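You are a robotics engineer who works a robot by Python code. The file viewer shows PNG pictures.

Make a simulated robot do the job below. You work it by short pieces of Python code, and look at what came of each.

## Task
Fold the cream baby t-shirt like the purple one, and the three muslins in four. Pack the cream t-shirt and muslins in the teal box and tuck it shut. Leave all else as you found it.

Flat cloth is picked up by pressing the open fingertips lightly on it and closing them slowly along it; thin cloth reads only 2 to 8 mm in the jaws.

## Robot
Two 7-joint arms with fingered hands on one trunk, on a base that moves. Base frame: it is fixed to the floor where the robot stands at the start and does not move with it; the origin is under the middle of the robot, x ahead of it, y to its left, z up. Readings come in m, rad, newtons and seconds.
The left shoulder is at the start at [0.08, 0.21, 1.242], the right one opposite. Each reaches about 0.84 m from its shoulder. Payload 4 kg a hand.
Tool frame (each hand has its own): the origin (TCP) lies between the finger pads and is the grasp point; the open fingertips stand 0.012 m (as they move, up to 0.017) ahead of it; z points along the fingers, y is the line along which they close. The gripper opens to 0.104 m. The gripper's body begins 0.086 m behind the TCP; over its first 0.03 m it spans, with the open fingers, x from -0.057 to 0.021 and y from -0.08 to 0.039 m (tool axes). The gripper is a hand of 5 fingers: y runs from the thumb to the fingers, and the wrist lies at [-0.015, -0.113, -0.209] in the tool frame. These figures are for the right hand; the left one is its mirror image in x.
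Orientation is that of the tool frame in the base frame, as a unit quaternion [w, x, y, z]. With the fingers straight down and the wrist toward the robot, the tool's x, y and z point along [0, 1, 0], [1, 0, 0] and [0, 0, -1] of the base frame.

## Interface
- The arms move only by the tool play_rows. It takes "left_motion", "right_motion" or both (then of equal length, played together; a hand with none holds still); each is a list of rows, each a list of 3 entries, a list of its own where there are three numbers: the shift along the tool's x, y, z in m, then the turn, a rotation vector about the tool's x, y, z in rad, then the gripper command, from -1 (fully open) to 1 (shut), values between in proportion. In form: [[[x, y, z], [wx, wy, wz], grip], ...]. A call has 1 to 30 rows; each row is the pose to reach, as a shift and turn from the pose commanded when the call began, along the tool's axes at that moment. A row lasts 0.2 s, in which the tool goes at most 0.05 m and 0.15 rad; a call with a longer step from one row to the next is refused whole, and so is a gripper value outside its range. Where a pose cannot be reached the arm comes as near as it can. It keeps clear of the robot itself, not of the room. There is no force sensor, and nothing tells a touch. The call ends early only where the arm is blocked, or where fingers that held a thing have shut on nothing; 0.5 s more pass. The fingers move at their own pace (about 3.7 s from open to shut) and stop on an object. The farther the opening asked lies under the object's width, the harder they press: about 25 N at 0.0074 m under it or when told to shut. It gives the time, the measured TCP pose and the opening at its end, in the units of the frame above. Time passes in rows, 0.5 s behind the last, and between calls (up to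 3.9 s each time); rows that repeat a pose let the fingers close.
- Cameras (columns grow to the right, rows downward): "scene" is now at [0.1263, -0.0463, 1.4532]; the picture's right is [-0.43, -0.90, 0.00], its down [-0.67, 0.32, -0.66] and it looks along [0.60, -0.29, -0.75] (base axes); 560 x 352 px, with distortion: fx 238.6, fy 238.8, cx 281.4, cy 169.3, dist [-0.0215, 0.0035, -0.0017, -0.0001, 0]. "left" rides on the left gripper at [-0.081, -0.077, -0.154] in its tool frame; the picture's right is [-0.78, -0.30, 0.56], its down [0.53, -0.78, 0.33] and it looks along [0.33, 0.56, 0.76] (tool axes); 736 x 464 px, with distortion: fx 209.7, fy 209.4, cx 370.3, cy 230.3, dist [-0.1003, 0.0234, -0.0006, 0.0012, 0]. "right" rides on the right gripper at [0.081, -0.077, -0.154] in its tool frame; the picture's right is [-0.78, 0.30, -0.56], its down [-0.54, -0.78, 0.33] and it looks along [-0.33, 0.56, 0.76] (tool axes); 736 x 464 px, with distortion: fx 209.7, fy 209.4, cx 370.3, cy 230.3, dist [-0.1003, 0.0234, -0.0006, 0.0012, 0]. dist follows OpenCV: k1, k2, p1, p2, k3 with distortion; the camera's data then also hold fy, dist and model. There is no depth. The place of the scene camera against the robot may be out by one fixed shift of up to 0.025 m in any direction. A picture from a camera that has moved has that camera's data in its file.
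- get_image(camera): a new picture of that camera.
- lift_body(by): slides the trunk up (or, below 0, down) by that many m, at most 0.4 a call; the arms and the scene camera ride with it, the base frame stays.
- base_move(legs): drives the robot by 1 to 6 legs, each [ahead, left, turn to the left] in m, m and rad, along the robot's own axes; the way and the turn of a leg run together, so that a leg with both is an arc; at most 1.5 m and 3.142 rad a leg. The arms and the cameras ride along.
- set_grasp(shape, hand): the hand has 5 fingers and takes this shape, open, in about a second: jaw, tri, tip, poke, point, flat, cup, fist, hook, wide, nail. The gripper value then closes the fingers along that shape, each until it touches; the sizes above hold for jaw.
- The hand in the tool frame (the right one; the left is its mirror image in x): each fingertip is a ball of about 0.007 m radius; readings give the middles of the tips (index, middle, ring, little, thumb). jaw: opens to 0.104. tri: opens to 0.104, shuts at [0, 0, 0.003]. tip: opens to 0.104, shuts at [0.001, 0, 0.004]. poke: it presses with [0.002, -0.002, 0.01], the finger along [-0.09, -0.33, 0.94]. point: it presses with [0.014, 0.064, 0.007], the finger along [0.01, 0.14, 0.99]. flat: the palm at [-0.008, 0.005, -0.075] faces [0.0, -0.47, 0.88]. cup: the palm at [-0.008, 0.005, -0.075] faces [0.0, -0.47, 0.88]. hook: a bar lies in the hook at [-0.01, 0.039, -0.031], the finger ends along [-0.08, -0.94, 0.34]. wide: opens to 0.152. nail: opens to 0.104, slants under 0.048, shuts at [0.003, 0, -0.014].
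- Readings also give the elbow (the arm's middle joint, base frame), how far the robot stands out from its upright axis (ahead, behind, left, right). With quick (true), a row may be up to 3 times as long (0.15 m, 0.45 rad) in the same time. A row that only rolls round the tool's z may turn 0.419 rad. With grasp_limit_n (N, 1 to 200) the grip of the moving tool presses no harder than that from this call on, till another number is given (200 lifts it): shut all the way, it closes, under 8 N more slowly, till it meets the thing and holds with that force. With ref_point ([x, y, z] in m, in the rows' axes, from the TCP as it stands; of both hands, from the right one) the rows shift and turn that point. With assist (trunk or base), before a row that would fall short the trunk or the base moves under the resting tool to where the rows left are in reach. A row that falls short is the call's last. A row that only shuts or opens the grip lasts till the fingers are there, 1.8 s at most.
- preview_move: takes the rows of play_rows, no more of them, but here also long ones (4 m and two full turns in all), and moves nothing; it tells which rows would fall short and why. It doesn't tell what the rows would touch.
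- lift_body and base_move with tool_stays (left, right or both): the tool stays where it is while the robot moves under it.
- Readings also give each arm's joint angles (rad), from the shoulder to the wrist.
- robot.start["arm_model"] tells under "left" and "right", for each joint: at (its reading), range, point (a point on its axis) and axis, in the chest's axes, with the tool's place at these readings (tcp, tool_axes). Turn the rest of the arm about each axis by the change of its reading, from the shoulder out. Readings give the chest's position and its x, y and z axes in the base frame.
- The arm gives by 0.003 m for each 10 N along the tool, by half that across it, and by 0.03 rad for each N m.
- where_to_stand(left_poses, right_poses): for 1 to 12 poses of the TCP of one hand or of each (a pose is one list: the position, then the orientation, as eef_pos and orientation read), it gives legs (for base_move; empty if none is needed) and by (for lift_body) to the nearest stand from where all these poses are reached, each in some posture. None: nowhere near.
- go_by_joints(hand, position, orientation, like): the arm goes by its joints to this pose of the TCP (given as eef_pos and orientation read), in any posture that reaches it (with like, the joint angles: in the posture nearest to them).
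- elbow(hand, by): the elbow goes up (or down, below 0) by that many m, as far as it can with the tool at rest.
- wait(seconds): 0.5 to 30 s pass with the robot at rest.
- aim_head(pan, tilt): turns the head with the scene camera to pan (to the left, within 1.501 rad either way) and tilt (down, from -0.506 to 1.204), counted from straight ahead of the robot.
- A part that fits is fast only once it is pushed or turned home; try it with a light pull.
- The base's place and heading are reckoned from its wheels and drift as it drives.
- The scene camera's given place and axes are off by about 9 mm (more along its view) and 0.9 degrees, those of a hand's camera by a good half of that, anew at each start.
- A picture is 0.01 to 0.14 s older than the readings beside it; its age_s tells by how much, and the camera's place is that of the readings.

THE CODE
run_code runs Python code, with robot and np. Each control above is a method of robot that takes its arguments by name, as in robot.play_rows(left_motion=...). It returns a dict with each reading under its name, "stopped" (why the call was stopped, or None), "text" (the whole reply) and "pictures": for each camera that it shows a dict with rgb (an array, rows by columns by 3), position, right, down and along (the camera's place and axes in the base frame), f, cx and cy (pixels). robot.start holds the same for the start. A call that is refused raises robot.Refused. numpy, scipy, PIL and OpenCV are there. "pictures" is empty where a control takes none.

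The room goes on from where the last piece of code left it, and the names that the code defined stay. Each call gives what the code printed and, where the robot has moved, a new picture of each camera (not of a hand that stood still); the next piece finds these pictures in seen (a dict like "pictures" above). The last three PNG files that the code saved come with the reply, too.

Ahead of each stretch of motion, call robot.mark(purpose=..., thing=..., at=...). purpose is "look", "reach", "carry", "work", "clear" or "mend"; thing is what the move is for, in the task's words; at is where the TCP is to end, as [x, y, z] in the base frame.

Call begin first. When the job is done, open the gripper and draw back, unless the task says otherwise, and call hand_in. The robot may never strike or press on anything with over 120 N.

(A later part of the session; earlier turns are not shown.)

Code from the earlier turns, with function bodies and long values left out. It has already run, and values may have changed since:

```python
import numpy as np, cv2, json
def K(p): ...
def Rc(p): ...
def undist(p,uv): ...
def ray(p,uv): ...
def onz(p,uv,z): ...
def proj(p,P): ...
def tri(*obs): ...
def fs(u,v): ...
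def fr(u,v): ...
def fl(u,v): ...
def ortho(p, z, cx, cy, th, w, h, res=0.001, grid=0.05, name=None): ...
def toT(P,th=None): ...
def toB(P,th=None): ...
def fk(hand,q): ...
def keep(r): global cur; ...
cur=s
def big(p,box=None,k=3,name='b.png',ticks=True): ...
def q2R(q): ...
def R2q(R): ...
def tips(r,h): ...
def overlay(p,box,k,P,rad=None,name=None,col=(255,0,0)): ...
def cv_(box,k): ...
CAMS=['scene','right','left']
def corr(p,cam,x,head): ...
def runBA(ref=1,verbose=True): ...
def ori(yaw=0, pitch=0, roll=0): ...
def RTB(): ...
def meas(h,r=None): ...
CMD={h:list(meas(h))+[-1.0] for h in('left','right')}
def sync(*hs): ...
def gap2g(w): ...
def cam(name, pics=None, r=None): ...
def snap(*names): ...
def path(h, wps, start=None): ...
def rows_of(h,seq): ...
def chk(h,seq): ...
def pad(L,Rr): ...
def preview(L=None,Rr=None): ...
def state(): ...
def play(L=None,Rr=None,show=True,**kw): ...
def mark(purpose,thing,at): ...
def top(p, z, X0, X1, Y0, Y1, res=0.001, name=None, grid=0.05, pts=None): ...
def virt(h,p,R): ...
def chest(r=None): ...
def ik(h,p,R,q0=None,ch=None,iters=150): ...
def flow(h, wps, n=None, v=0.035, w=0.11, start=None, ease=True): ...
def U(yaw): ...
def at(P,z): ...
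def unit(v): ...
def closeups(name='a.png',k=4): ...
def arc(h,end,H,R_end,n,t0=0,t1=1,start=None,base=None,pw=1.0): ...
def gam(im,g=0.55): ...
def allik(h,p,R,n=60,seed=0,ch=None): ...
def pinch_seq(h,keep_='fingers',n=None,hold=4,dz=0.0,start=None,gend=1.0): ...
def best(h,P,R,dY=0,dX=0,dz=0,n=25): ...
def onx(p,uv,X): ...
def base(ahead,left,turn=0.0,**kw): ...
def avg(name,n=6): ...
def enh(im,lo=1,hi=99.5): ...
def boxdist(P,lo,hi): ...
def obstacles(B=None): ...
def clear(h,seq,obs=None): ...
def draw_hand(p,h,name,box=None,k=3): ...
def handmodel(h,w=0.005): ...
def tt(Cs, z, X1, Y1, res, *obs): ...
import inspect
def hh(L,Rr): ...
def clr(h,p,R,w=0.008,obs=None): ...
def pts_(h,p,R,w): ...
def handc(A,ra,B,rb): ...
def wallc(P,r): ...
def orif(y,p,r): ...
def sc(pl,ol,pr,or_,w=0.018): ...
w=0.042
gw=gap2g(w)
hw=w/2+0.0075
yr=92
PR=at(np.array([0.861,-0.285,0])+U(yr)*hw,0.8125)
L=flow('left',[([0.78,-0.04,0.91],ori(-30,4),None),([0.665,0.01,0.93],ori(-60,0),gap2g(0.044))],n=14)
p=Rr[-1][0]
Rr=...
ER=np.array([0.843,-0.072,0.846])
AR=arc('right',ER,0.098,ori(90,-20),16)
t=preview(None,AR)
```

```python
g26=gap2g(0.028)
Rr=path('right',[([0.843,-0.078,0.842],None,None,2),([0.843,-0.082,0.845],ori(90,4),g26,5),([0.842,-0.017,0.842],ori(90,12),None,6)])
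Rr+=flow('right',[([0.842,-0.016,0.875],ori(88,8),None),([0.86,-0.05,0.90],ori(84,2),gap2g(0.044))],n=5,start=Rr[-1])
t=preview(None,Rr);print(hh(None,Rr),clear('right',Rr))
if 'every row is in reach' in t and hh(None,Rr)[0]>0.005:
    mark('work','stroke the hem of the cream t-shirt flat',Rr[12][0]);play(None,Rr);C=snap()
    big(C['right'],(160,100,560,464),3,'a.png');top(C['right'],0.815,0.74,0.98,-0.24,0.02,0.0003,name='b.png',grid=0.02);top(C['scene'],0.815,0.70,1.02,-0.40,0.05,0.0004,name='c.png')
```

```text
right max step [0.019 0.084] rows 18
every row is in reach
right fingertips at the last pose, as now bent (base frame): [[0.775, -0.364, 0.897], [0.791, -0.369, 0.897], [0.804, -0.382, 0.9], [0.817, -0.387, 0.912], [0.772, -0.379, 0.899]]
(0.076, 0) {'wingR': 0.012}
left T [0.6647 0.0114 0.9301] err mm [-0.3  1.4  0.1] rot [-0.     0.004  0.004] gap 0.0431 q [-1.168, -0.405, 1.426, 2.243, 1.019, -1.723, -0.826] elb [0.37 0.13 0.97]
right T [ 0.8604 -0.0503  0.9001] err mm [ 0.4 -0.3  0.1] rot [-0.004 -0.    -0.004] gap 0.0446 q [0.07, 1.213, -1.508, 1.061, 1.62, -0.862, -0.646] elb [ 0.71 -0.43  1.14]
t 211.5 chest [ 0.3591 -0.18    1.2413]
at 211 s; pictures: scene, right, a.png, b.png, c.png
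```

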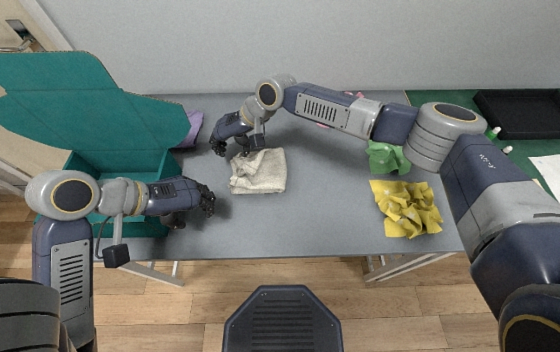

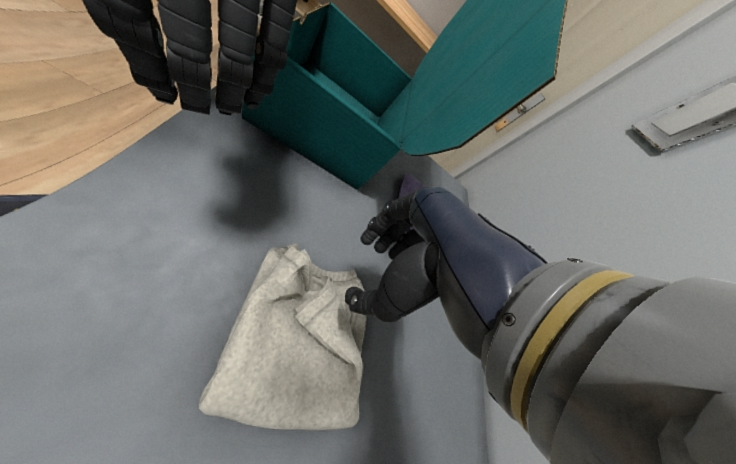

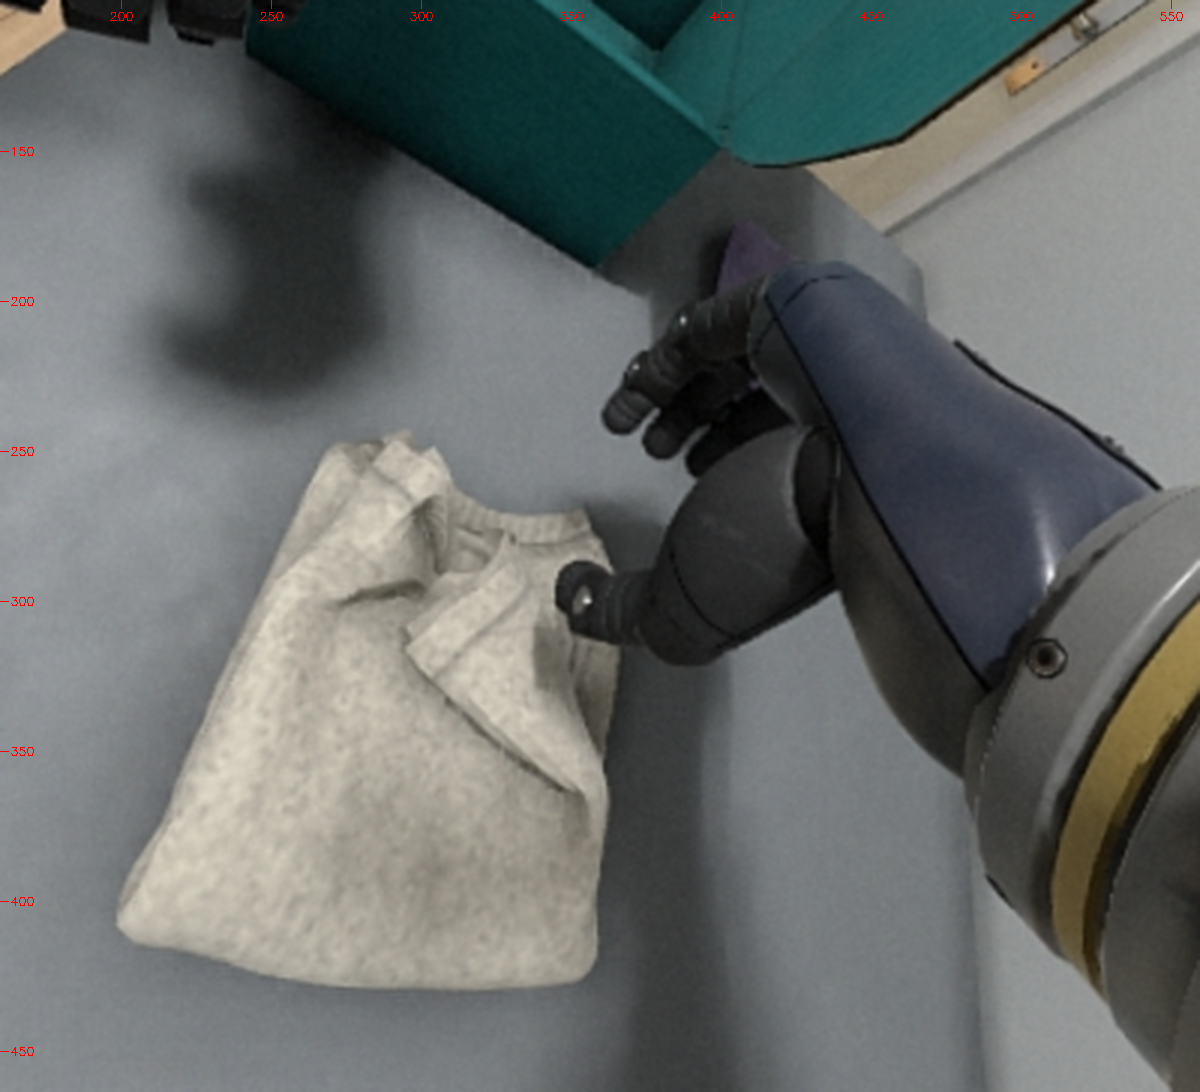

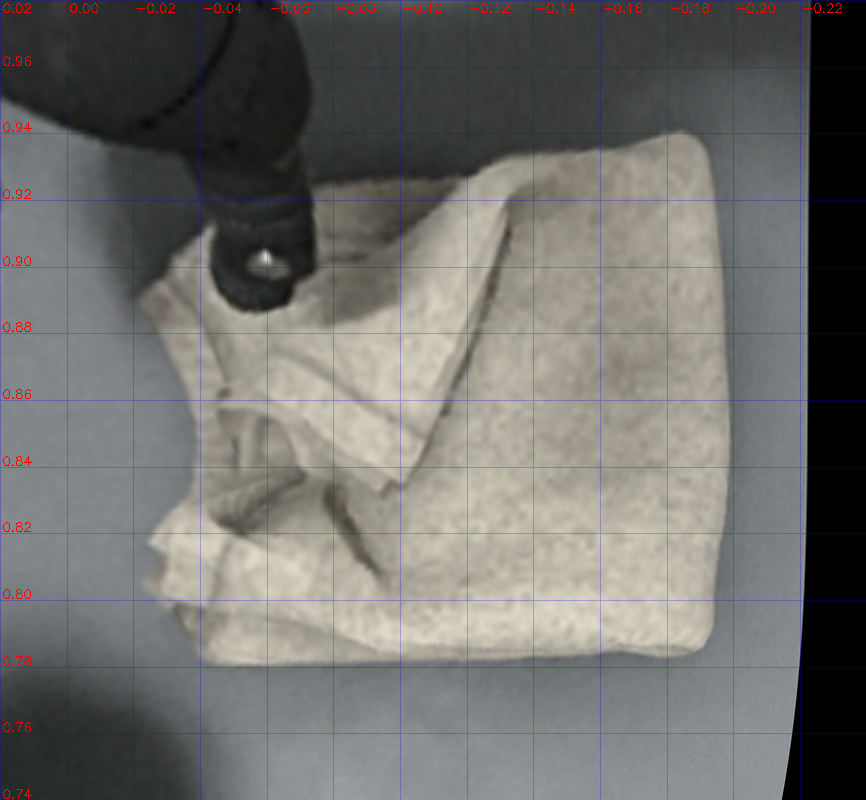

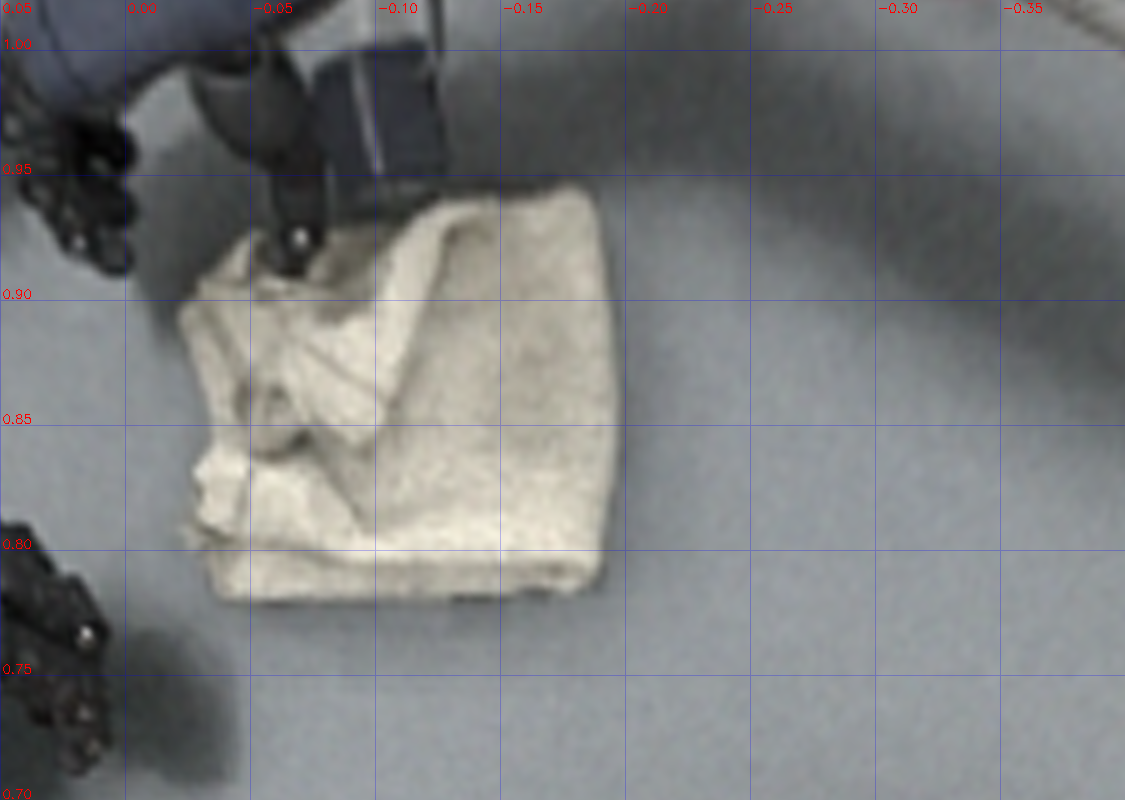

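```python
C={n:avg(n) for n in CAMS}
big(C['left'],(290,160,400,300),8,'a.png');big(C['right'],(255,230,385,390),8,'b.png');big(C['scene'],(220,135,300,205),14,'c.png');
```

```text
at 211 s; pictures: a.png, b.png, c.png
```

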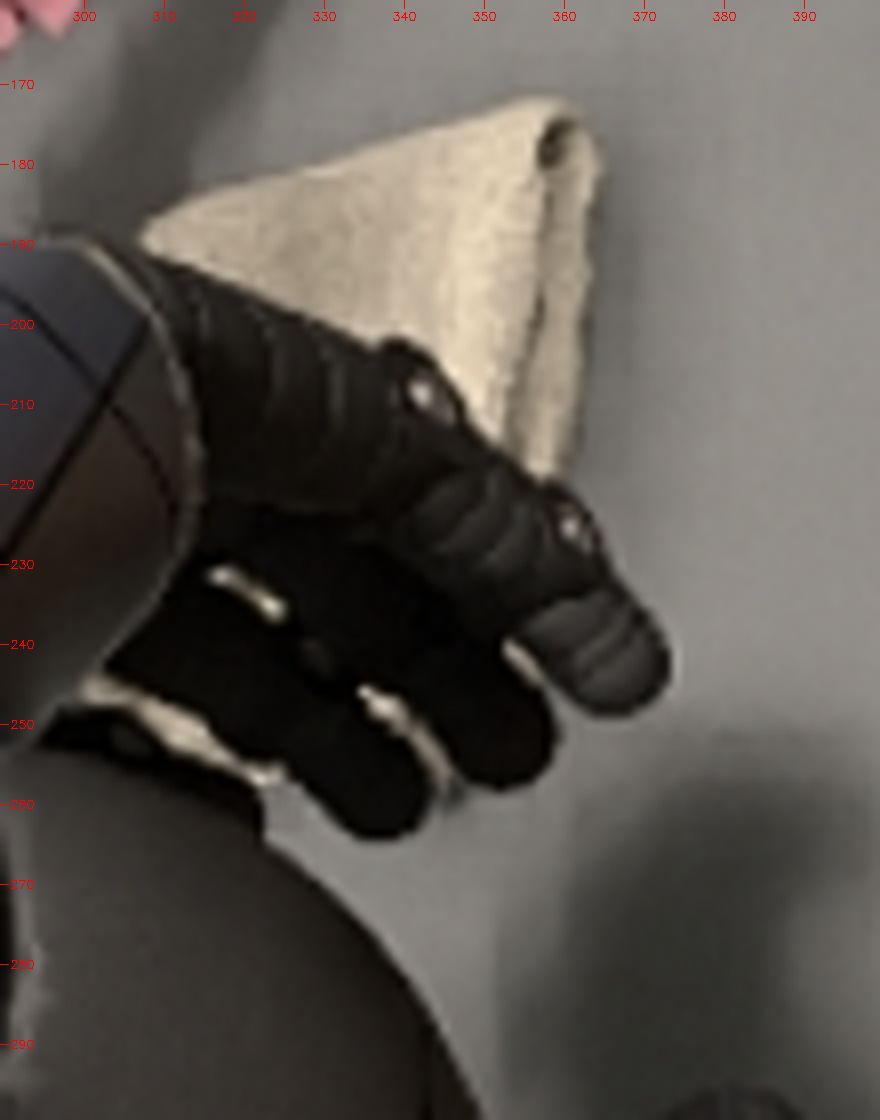

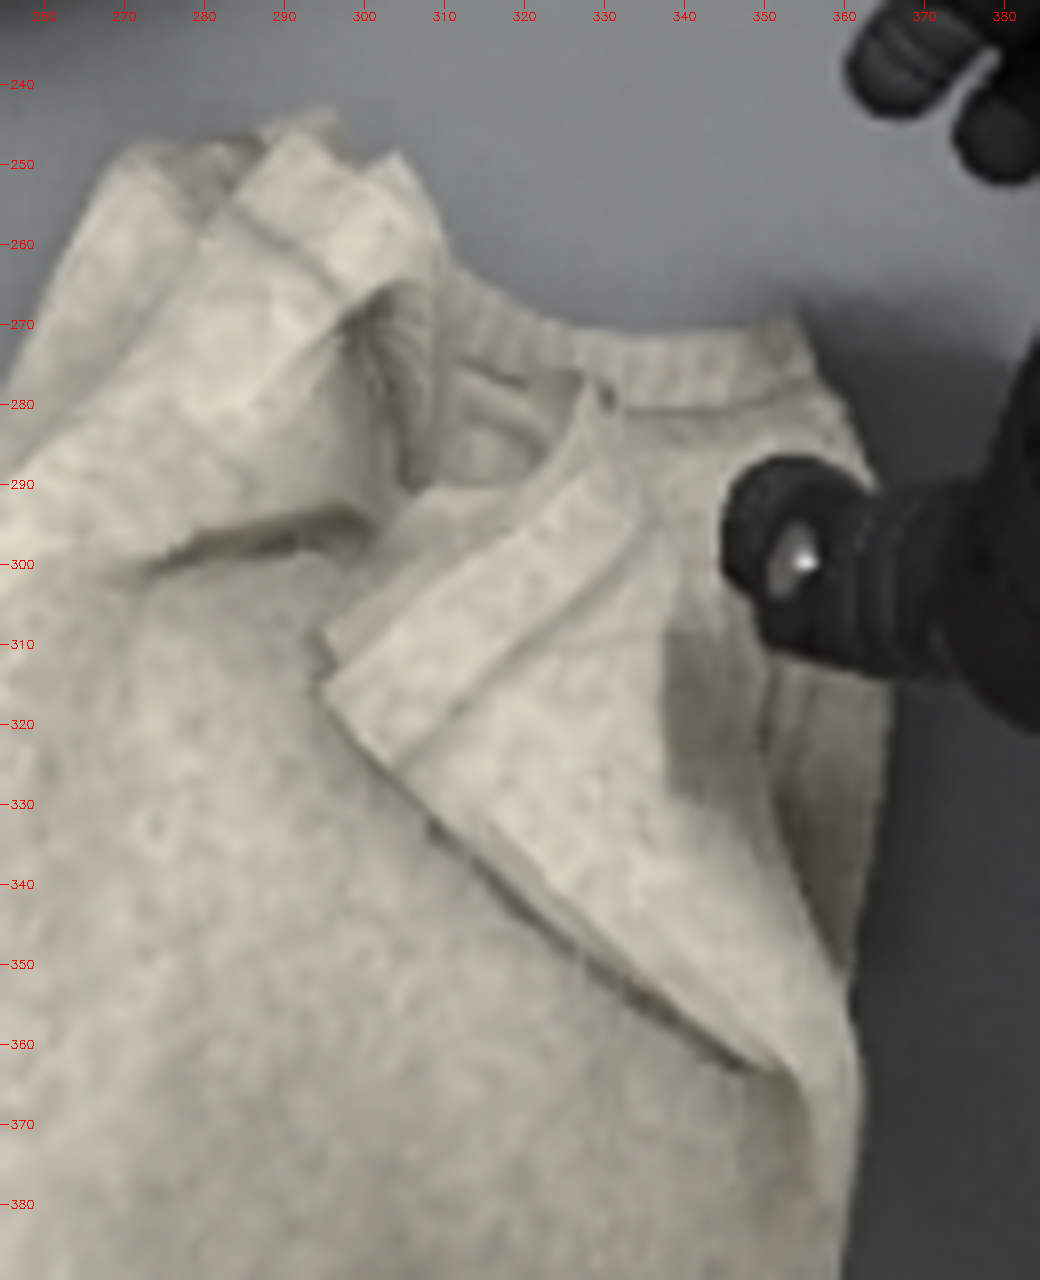

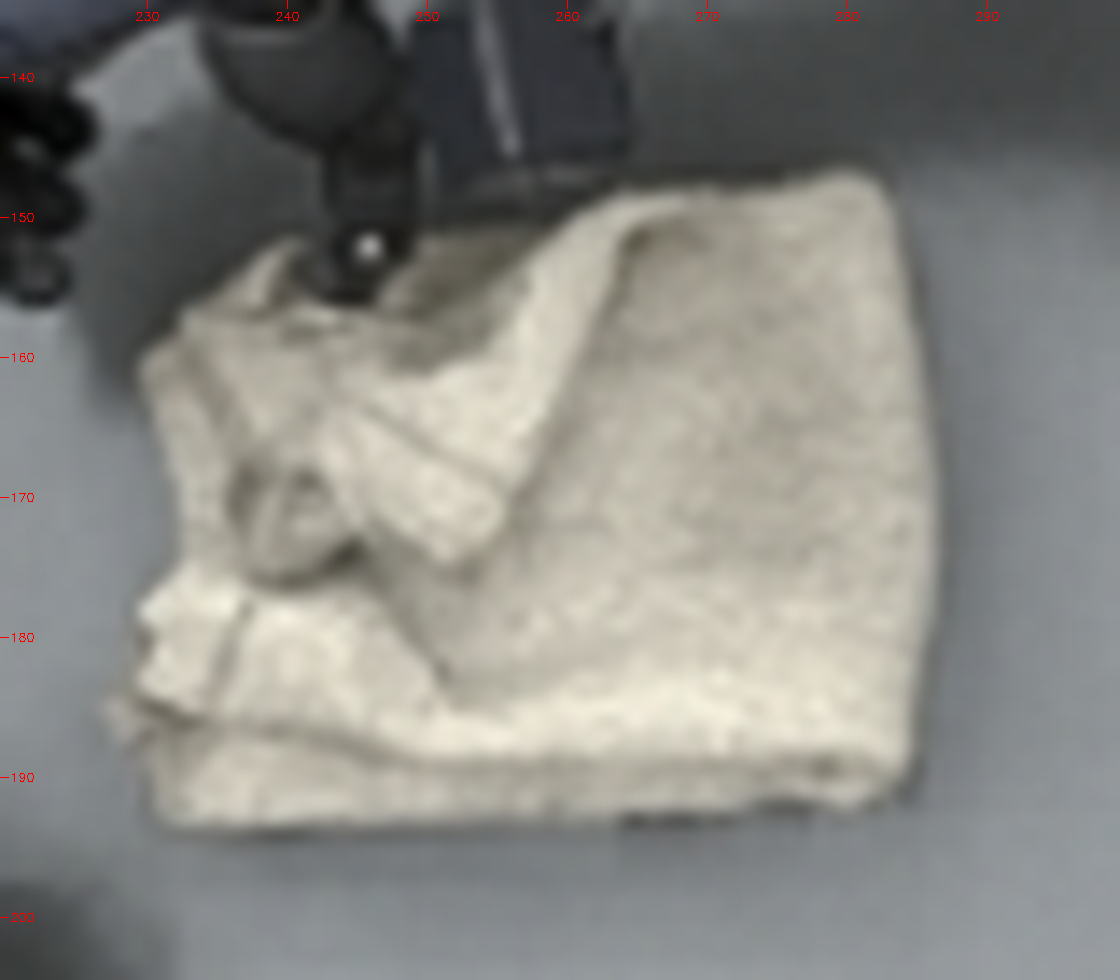

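```python
b_=cv_((255,230),8);c_=cv_((220,135),14)
for n,(u,v) in {'tip':(b_(325,690),c_(455,560)),'stitch':(b_(400,768),c_(513,500)),'crease far':(b_(790,1075),c_(625,235)),'collar far':(b_(790,318),c_(145,360)),'hem near':(b_(395,152),c_(142,612)),'hem near2':(b_(300,135),c_(140,688)),'wrinkle':(b_(150,572),c_(455,688)),'pleat':(b_(410,490),c_(355,548))}.items():
    print(n,*tri((C['right'],u),(C['scene'],v)))
```

```text
tip [ 0.8303 -0.0999  0.8356] [0.0034, 0.0034]
stitch [ 0.8401 -0.1093  0.8432] [0.0006, 0.0006]
crease far [ 0.8836 -0.1323  0.875 ] [0.0005, 0.0005]
collar far [ 0.8838 -0.027   0.8292] [0.0016, 0.0016]
hem near [ 0.8121 -0.0368  0.8459] [0.0015, 0.0015]
hem near2 [ 0.8012 -0.0354  0.8342] [0.0015, 0.0015]
wrinkle [ 0.8067 -0.0958  0.8243] [0.0006, 0.0006]
pleat [ 0.831  -0.0769  0.8395] [0.0006, 0.0006]
at 211 s; pictures: none, as the robot has not moved
```

```python
w=0.034;gw=gap2g(w);hw=w/2+0.0075
yr=48
PR=at(np.array([0.826,-0.109,0])+U(yr)*hw,0.831)
Rr=flow('right',[(PR+[0,0,0.03],ori(yr,8),gw),(PR,None,None)],n=9)
t=preview(None,Rr);print(hh(None,Rr))
if 'every row is in reach' in t and hh(None,Rr)[0]>0.005:
    mark('mend','cream t-shirt, turned-back hem corner',PR);play(None,Rr);C=snap()
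    big(C['right'],(280,190,440,350),6,'a.png');big(C['left'],(260,140,400,300),6,'b.png');print(toT(tips(cur,'right'))[[0,1,4]])
```

```text
right max step [0.021 0.099] rows 9
every row is in reach
right fingertips at the last pose, as now bent (base frame): [[0.769, -0.386, 0.831], [0.776, -0.401, 0.831], [0.783, -0.417, 0.835], [0.79, -0.43, 0.847], [0.719, -0.417, 0.824]]
(0.052, 8)
left T [0.6648 0.0113 0.9301] err mm [-0.2  1.3  0.1] rot [-0.     0.004  0.002] gap 0.0431 q [-1.161, -0.405, 1.415, 2.241, 1.018, -1.719, -0.829] elb [0.37 0.13 0.97]
right T [ 0.8421 -0.0907  0.831 ] err mm [-0.3  0.1  0. ] rot [-0.002  0.004  0.002] gap 0.036 q [0.314, 0.942, -1.689, 1.408, 0.557, -0.663, 0.576] elb [ 0.66 -0.49  1.07]
t 213.6 chest [ 0.3589 -0.1803  1.2425]
[[ 0.8537 -0.0688  0.8306]
 [ 0.8669 -0.0795  0.8307]
 [ 0.8264 -0.1074  0.8244]]
at 214 s; pictures: scene, right, a.png, b.png
```

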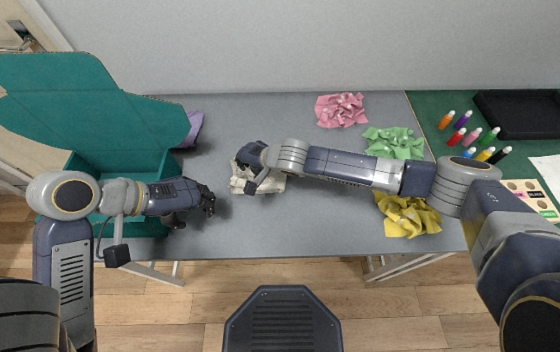

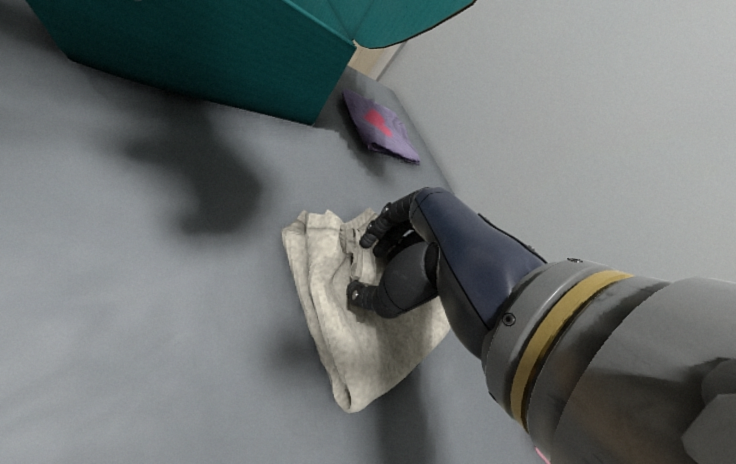

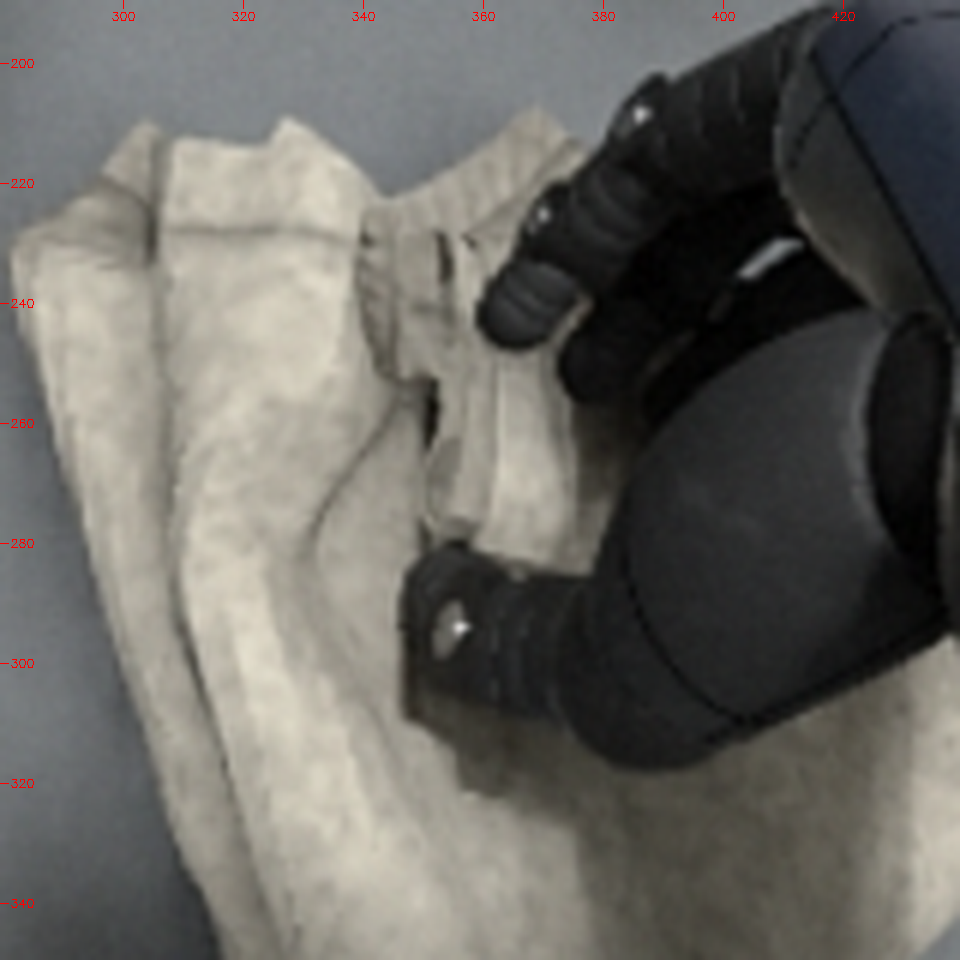

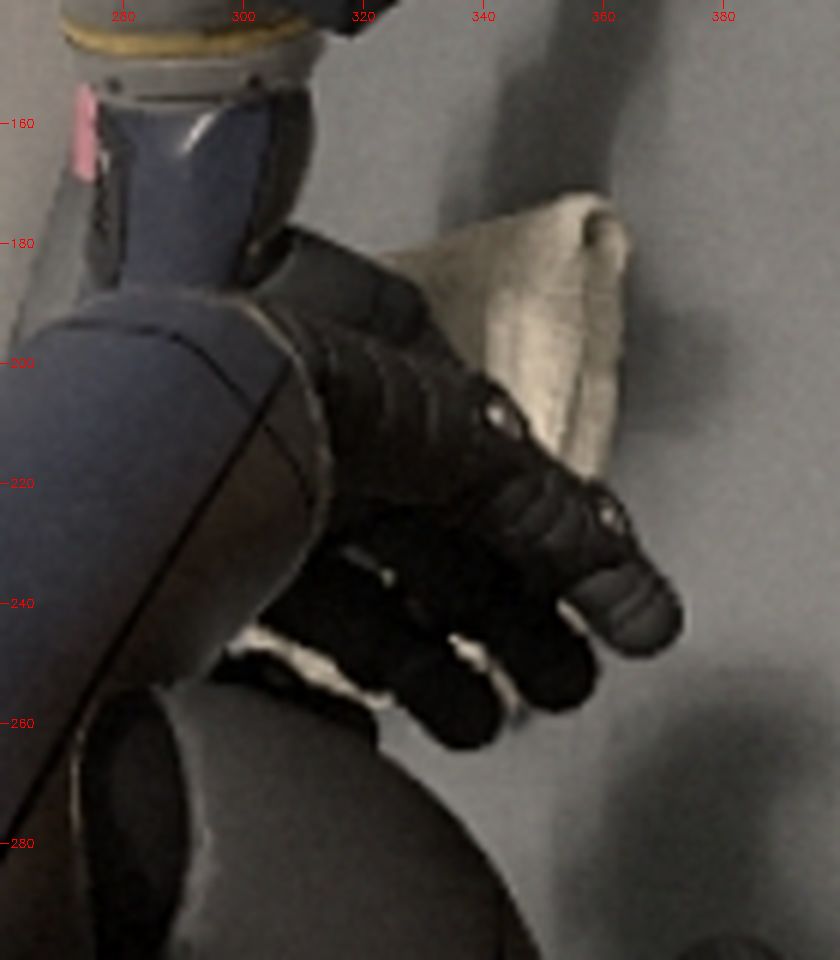

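```python
Rr=pinch_seq('right','fingers',dz=0.001)
ER=np.array([0.900,-0.050,0.836])
AR=arc('right',ER,0.018,ori(yr,-8),8,start=Rr[-1])
t=preview(None,Rr+AR)
if 'every row is in reach' in t:
    mark('mend','cream t-shirt, turned-back hem corner',ER);play(None,Rr+AR,grasp_limit_n=8);C=snap()
    big(C['right'],(230,190,440,390),5,'a.png');big(C['left'],(240,140,400,300),6,'b.png');print(toT(tips(cur,'right'))[[0,1,4]])
```

```text
right max step [0.013 0.041] rows 18
every row is in reach
right fingertips at the last pose, as now bent (base frame): [[0.832, -0.373, 0.829], [0.839, -0.388, 0.829], [0.848, -0.403, 0.833], [0.858, -0.415, 0.844], [0.792, -0.399, 0.836]]
left T [0.6648 0.0118 0.93  ] err mm [-0.2  1.8  0. ] rot [-0.     0.004  0.002] gap 0.0431 q [-1.161, -0.405, 1.419, 2.243, 1.018, -1.721, -0.827] elb [0.37 0.13 0.97]
right T [ 0.9003 -0.0492  0.8364] err mm [0.3 0.8 0.4] rot [-0.001 -0.002  0.002] gap 0.0056 q [-0.124, 1.169, -1.536, 0.852, 1.131, -0.836, 0.216] elb [ 0.71 -0.38  1.12]
t 217.5 chest [ 0.3591 -0.1795  1.2421]
[[ 0.9021 -0.0386  0.8316]
 [ 0.9143 -0.0512  0.8319]
 [ 0.895  -0.0542  0.8354]]
at 218 s; pictures: scene, right, a.png, b.png
```

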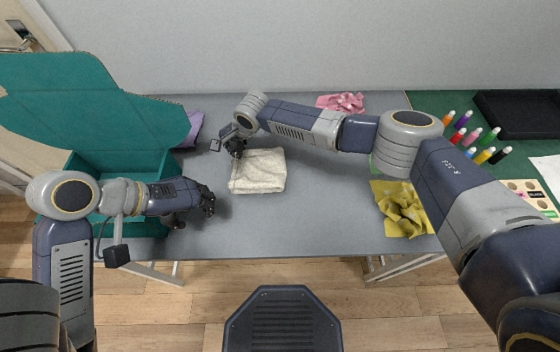

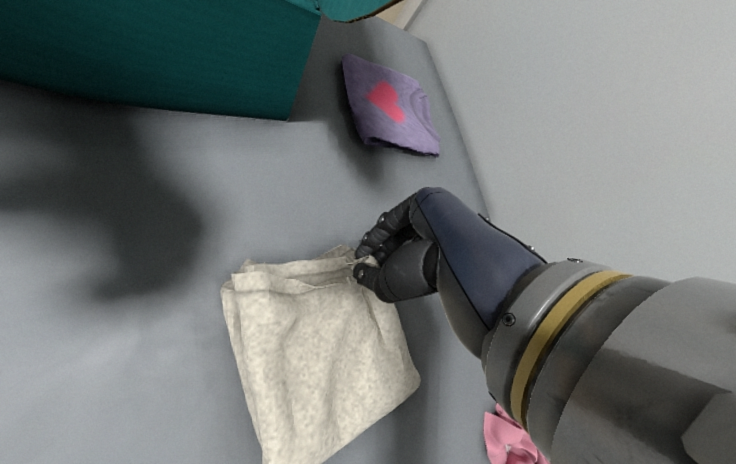

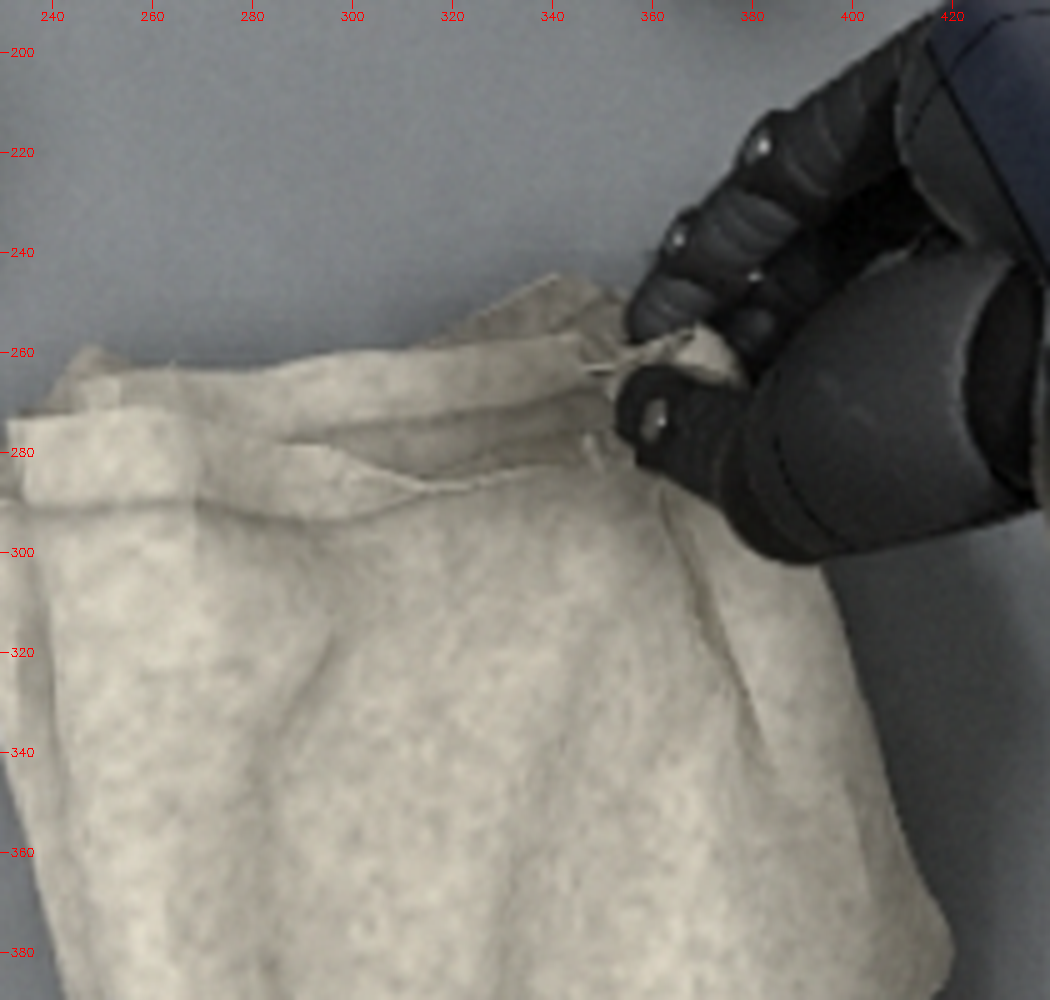

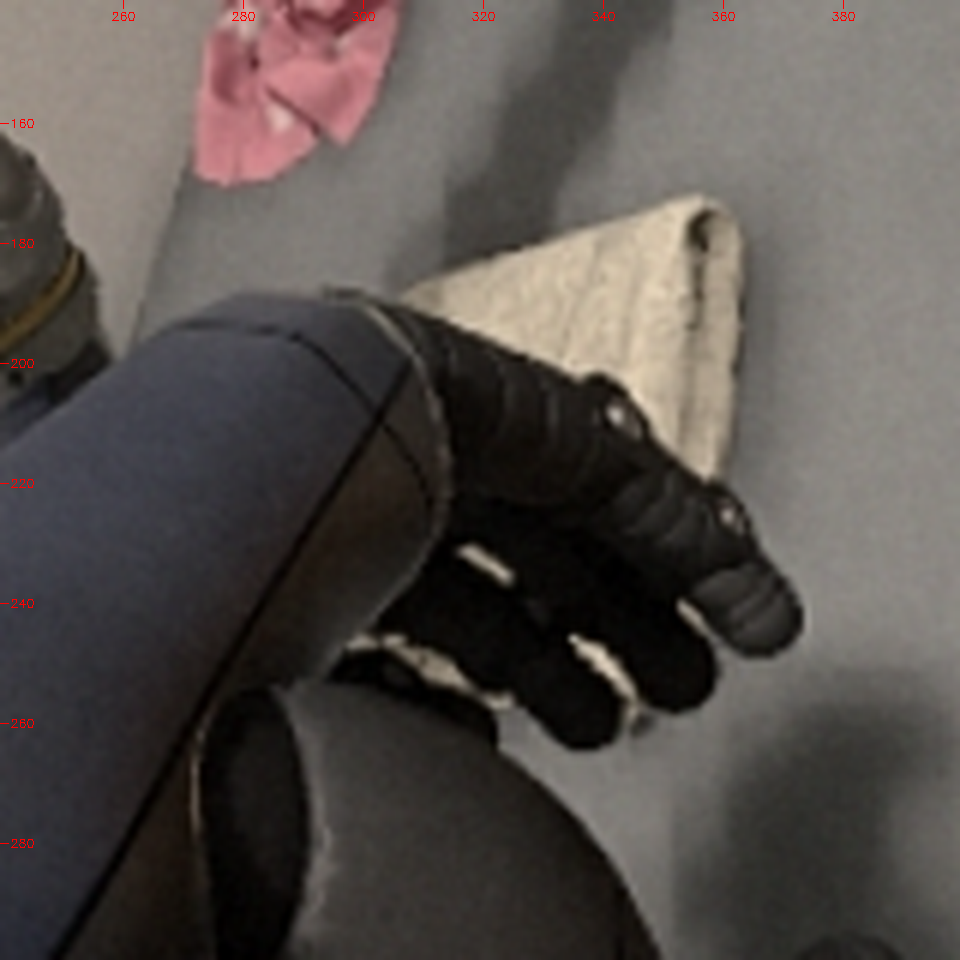

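```python
Rr=path('right',[([0.899,-0.053,0.835],ori(48,8),gap2g(0.022),4),([0.935,-0.020,0.834],ori(48,14),None,4)])
w=0.052;gw=gap2g(w);hw=w/2+0.0075
yl,yr=-76,88
PL=at(np.array([0.795,-0.008,0])+U(yl)*hw,0.8145);PR=at(np.array([0.899,-0.008,0])-U(yr)*hw,0.8155)
Rr+=flow('right',[([0.935,-0.028,0.865],ori(58,8),None),(PR+[0,0,0.045],ori(yr,-8),gw)],n=9,start=Rr[-1])
L=[tuple(CMD['left'])]*8+flow('left',[(PL+[0,0,0.045],ori(yl,10),gw)],n=9)
t=preview(L,Rr);print(hh(L,Rr),clear('left',L),clear('right',Rr))
print(hh([(PL,ori(yl,10),gw)],[(PR,ori(yr,-8),gw)]),clear('left',[(PL,ori(yl,10),gw)]),clear('right',[(PR,ori(yr,-8),gw)]))
```

```text
left max step [0.022 0.045] rows 17
right max step [0.015 0.108] rows 17
left hand would fall short: row 16, 17 (row 16: joint 1 at its end (1 is at the shoulder); short by 0.016 m and 0.035 rad; another posture of the arm reaches the last pose; with assist the robot looks for a place from which the rows are in reach)
left fingertips at the last pose, as now bent (base frame): [[0.717, -0.37, 0.861], [0.734, -0.373, 0.861], [0.751, -0.376, 0.864], [0.766, -0.377, 0.877], [0.731, -0.314, 0.851]]
right fingertips at the last pose, as now bent (base frame): [[0.813, -0.368, 0.855], [0.829, -0.377, 0.856], [0.842, -0.386, 0.86], [0.858, -0.389, 0.872], [0.811, -0.385, 0.859]]
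(0.018, 16) {'back': 0.032, 'wingR': 0.024} {'wingR': 0.027}
(0.018, 0) {'back': 0.032, 'right': 0.027, 'wingR': 0.027} {}
at 218 s; pictures: scene
```

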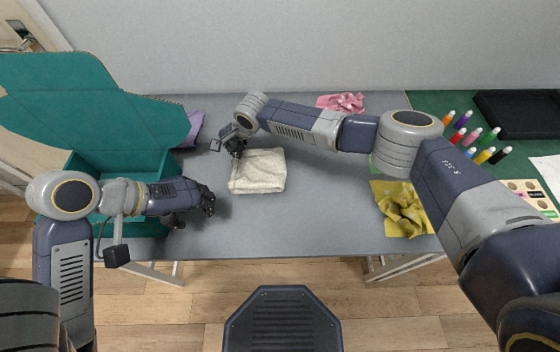

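```python
am=robot.start['arm_model']
for h in('left','right'): print(h,[np.round(j['range'],2).tolist() for j in am[h]['joints']] if 'joints' in am[h] else am[h])
o=allik('left',PL+[0,0,0.045],ori(yl,10),30)
for x in o[:12]: print(round(x[0],2),x[1].round(2),x[2][3].round(2))
```

```text
left {'at': [-0.38327, 0.75154, -0.10978, 1.59715, -0.21433, -1.75772, 0.38188], 'range': [[-1.8675, 1.8675], [-1.15192, 2.16421], [-2.56563, 2.56563], [0.03491, 2.56563], [-2.86234, 2.86234], [-2.00713, 2.00713], [-3.00197, 3.00197]], 'point': [[0.0774, 0.2111, 0.0701], [0.0776, 0.2111, 0.0001], [0.1347, 0.188, -0.0656], [0.2553, 0.1417, -0.2323], [0.3013, 0.1119, -0.151], [0.4266, 0.0373, -0.0084], [0.4689, 0.0373, -0.0641]], 'axis': [[-0.002, 0.0009, 1.0], [-0.374, -0.9274, 0.0001], [-0.6346, 0.2559, 0.7292], [-0.4458, -0.892, -0.0748], [-0.6144, 0.3657, -0.6991], [-0.2971, -0.9281, -0.2244], [-0.604, 0.0006, 0.797]], 'slides': [False, False, False, False, False, False, False], 'tcp': [0.5407, 0.0222, -0.2173], 'tool_axes': [[0.0001, 1.0, -0.0007], [1.0, -0.0001, 0.0027], [0.0027, -0.0007, -1.0]]}
right {'at': [1.75091, 0.27454, -1.00479, 2.39634, 0.67021, -1.89717, -0.26826], 'range': [[-1.8675, 1.8675], [-1.15192, 2.16421], [-2.56563, 2.56563], [0.03491, 2.56563], [-2.86234, 2.86234], [-2.00713, 2.00713], [-3.00197, 3.00197]], 'point': [[0.0774, -0.2089, 0.0704], [0.0776, -0.2089, 0.0004], [0.0734, -0.233, -0.0862], [0.0488, -0.276, -0.2912], [0.0899, -0.2867, -0.2029], [0.199, -0.3378, -0.0382], [0.2412, -0.3378, -0.094]], 'axis': [[0.002, -0.0009, -1.0], [-0.9838, 0.1792, -0.0021], [-0.0467, -0.2676, -0.9624], [-0.6736, -0.703, 0.2281], [0.5345, -0.2502, 0.8073], [-0.2109, -0.9644, -0.1593], [0.6038, -0.0004, -0.7972]], 'slides': [False, False, False, False, False, False, False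], 'tcp': [0.3129, -0.3229, -0.2471], 'tool_axes': [[-0.0005, 1.0, -0.0008], [1.0, 0.0005, 0.0024], [0.0024, -0.0008, -1.0]]}
0.73 [ 1.13  0.98 -1.72  1.54 -1.44  0.94  2.03] [0.53 0.27 1.08]
0.59 [ 1.05  1.25 -1.98  1.54 -1.06  0.67  1.9 ] [0.57 0.29 1.16]
0.42 [ 0.76  0.35 -0.69  1.54  1.02 -1.59 -1.25] [0.5  0.1  0.95]
0.35 [ 0.52  0.31 -0.38  1.54  0.93 -1.66 -1.3 ] [0.5  0.07 0.95]
0.33 [ 0.46  0.3  -0.3   1.54  0.91 -1.68 -1.31] [0.5  0.07 0.95]
0.31 [-0.52  1.39  2.11  1.54  2.26  1.7   0.59] [ 0.69 -0.13  1.2 ]
0.31 [ 0.36  0.3  -0.16  1.54  0.87 -1.7  -1.33] [0.5  0.06 0.95]
0.29 [ 0.28  0.29 -0.07  1.54  0.85 -1.72 -1.35] [0.5  0.05 0.95]
0.26 [ 0.15  0.29  0.09  1.54  0.81 -1.75 -1.37] [0.51 0.04 0.95]
0.19 [-0.16  0.32  0.5   1.54  0.69 -1.81 -1.45] [0.51 0.01 0.95]
0.15 [-0.34  0.36  0.73  1.54  0.6  -1.86 -1.51] [ 0.52 -0.01  0.96]
0.12 [-0.43  0.4   0.88  1.54  0.53 -1.89 -1.56] [ 0.53 -0.03  0.96]
at 218 s; pictures: none, as the robot has not moved
```

```python
def jpath(h,q1,q0=None,n=12,ch=None):
    cp,cR=ch or chest();q0=np.array(cur[h+'_joint angles'] if q0 is None else q0);out=[]
    for t in np.linspace(0,1,n):
        tt_,R,pts,_=fk(h,q0+(np.array(q1)-q0)*t);out.append((cp+cR@tt_,cR@R,CMD[h][2]))
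    return out
PH=PL+[-0.02,0,0.07]
q,e,pts=ik('left',PH,ori(yl,8),[0.6,0.31,-0.45,1.54,0.93,-1.66,-1.3]);print(q.round(2),e)
J=jpath('left',q);print(np.array([j[0] for j in J]).round(3));print(clear('left',J),hh(J,None))
cp,cR=chest()
for dY in(0.15,0.22,0.30):
  for dX in (0,):
    ch=(cp+[dX,dY,0],cR);print('dY',dY)
    for h,X,o,q0 in(('left',0.703,(-80,7,0),[0.6,0.31,-0.45,1.54,0.93,-1.66,-1.3]),('right',0.80,(92,-18,-6),[0.07,1.213,-1.508,1.061,1.62,-0.862,-0.646])):
        for Y,z in((0.15,1.10),(0.35,1.10),(0.35,0.96),(0.21,0.84)):
            q0,e,pts=ik(h,[X,Y,z],ori(*o),q0,ch);print(h,Y,z,round(e,4),q0.round(2),pts[3].round(2))
```

```text
[ 0.6   0.3  -0.46  1.68  0.92 -1.73 -1.21] 1.3507388612208781e-05
[[ 0.663  0.013  0.931]
 [ 0.656 -0.007  0.914]
 [ 0.655 -0.028  0.902]
 [ 0.66  -0.05   0.896]
 [ 0.67  -0.07   0.895]
 [ 0.684 -0.085  0.896]
 [ 0.702 -0.095  0.898]
 [ 0.721 -0.099  0.901]
 [ 0.74  -0.095  0.902]
 [ 0.758 -0.085  0.9  ]
 [ 0.773 -0.066  0.894]
 [ 0.783 -0.04   0.884]]
{'wingR': 0.043} (-0.025, 9)
dY 0.15
left 0.15 1.1 0.0 [ 0.94  0.87 -0.63  2.03  1.67 -1.98 -0.52] [0.56 0.36 1.04]
left 0.35 1.1 0.0 [ 1.49  1.21 -0.94  1.54  1.97 -1.99 -1.16] [0.45 0.46 1.12]
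left 0.35 0.96 0.0 [ 1.58  0.92 -1.14  1.51  1.66 -1.88 -1.46] [0.42 0.41 1.05]
left 0.21 0.84 0.0 [ 1.71  0.5  -1.51  1.68  1.27 -1.63 -1.45] [0.4  0.32 0.98]
right 0.15 1.1 0.0 [-0.27  1.73 -1.48  1.    1.68 -1.39 -0.38] [ 0.73 -0.18  1.29]
right 0.35 1.1 0.0482 [-0.97  1.71 -1.47  0.05  1.6  -1.29 -0.64] [ 0.62 -0.01  1.28]
right 0.35 0.96 0.0452 [-0.97  1.49 -1.43  0.05  1.55 -1.08 -0.67] [ 0.62 -0.01  1.21]
right 0.21 0.84 0.0 [-0.57  1.25 -1.53  0.54  1.46 -0.98 -0.57] [ 0.69 -0.1   1.15]
dY 0.22
left 0.15 1.1 0.0 [ 0.64  0.82 -0.55  2.1   1.48 -1.98 -0.35] [0.6  0.38 1.02]
left 0.35 1.1 0.0001 [ 1.37  1.07 -0.82  1.75  1.9  -1.98 -0.92] [0.48 0.5  1.08]
left 0.35 0.96 0.0 [ 1.51  0.72 -1.06  1.73  1.52 -1.93 -1.28] [0.43 0.44 1.01]
left 0.21 0.84 0.0 [ 1.74  0.2  -1.52  1.79  0.98 -1.73 -1.41] [0.41 0.31 0.95]
right 0.15 1.1 0.0 [-0.03  1.73 -1.45  1.25  1.71 -1.39 -0.36] [ 0.73 -0.18  1.29]
right 0.35 1.1 0.0038 [-0.9   1.72 -1.52  0.05  1.66 -1.4  -0.7 ] [0.64 0.05 1.29]
right 0.35 0.96 0.0 [-0.9   1.49 -1.52  0.06  1.66 -1.18 -0.73] [0.64 0.05 1.22]
right 0.21 0.84 0.0 [-0.28  1.27 -1.71  0.92  1.47 -0.94 -0.45] [ 0.72 -0.11  1.16]
dY 0.3
left 0.15 1.1 0.0 [ 0.23  0.78 -0.45  2.1   1.2  -1.99 -0.24] [0.63 0.38 1.02]
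left 0.35 1.1 0.0 [ 1.13  0.93 -0.7   1.95  1.77 -1.98 -0.66] [0.53 0.54 1.05]
left 0.35 0.96 0.0 [ 1.32  0.49 -0.94  1.91  1.33 -1.97 -1.12] [0.46 0.46 0.97]
left 0.21 0.84 0.0 [ 1.4  -0.12 -1.23  1.85  0.67 -1.75 -1.42] [0.41 0.29 0.94]
right 0.15 1.1 0.0 [ 0.24  1.72 -1.41  1.46  1.75 -1.4  -0.41] [ 0.72 -0.18  1.29]
right 0.35 1.1 0.0 [-0.46  1.73 -1.51  0.76  1.69 -1.39 -0.44] [0.71 0.02 1.29]
right 0.35 0.96 0.0 [-0.44  1.49 -1.61  0.8   1.59 -1.14 -0.43] [0.71 0.02 1.22]
right 0.21 0.84 0.0 [ 0.    1.29 -1.8   1.2   1.42 -0.92 -0.42] [ 0.72 -0.11  1.16]
at 218 s; pictures: none, as the robot has not moved
```

```python
t=preview(None,Rr)
PH=np.array([0.745,-0.025,0.895])
q,e,pts=ik('left',PH,ori(-72,10),[0.8,0.15,-0.6,1.8,0.93,-1.7,-1.2]);print(q.round(2),e)
J=jpath('left',q);print(np.array([j[0] for j in J]).round(3)[::2]);c=hh(J,[Rr[-1]]);print(clear('left',J),c)
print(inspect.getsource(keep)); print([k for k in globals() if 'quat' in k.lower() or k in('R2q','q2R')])
if 'every row is in reach' in t:
    mark('mend','cream t-shirt, stroke the hem corner flat',Rr[7][0]);play(None,Rr);C=snap()
    big(C['right'],(200,160,460,420),4,'a.png');top(C['right'],0.812,0.74,0.98,-0.24,0.02,0.0003,name='b.png',grid=0.02)
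```

```text
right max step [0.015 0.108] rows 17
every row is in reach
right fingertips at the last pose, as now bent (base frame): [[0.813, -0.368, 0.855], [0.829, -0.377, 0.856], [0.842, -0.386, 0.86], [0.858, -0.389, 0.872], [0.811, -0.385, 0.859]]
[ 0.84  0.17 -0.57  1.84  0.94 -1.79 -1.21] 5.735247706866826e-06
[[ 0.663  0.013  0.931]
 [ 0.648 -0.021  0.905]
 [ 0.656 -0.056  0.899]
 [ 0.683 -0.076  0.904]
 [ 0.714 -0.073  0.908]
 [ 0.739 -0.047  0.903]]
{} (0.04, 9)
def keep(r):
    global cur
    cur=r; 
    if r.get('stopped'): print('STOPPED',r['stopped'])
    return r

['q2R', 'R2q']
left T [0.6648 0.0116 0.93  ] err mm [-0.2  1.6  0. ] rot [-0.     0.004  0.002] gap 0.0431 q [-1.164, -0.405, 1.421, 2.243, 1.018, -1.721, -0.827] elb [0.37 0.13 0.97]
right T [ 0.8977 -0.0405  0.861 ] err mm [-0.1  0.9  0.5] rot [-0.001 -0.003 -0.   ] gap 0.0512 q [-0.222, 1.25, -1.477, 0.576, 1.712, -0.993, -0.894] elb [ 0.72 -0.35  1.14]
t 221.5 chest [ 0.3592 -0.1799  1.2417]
at 221 s; pictures: scene, right, a.png, b.png
```

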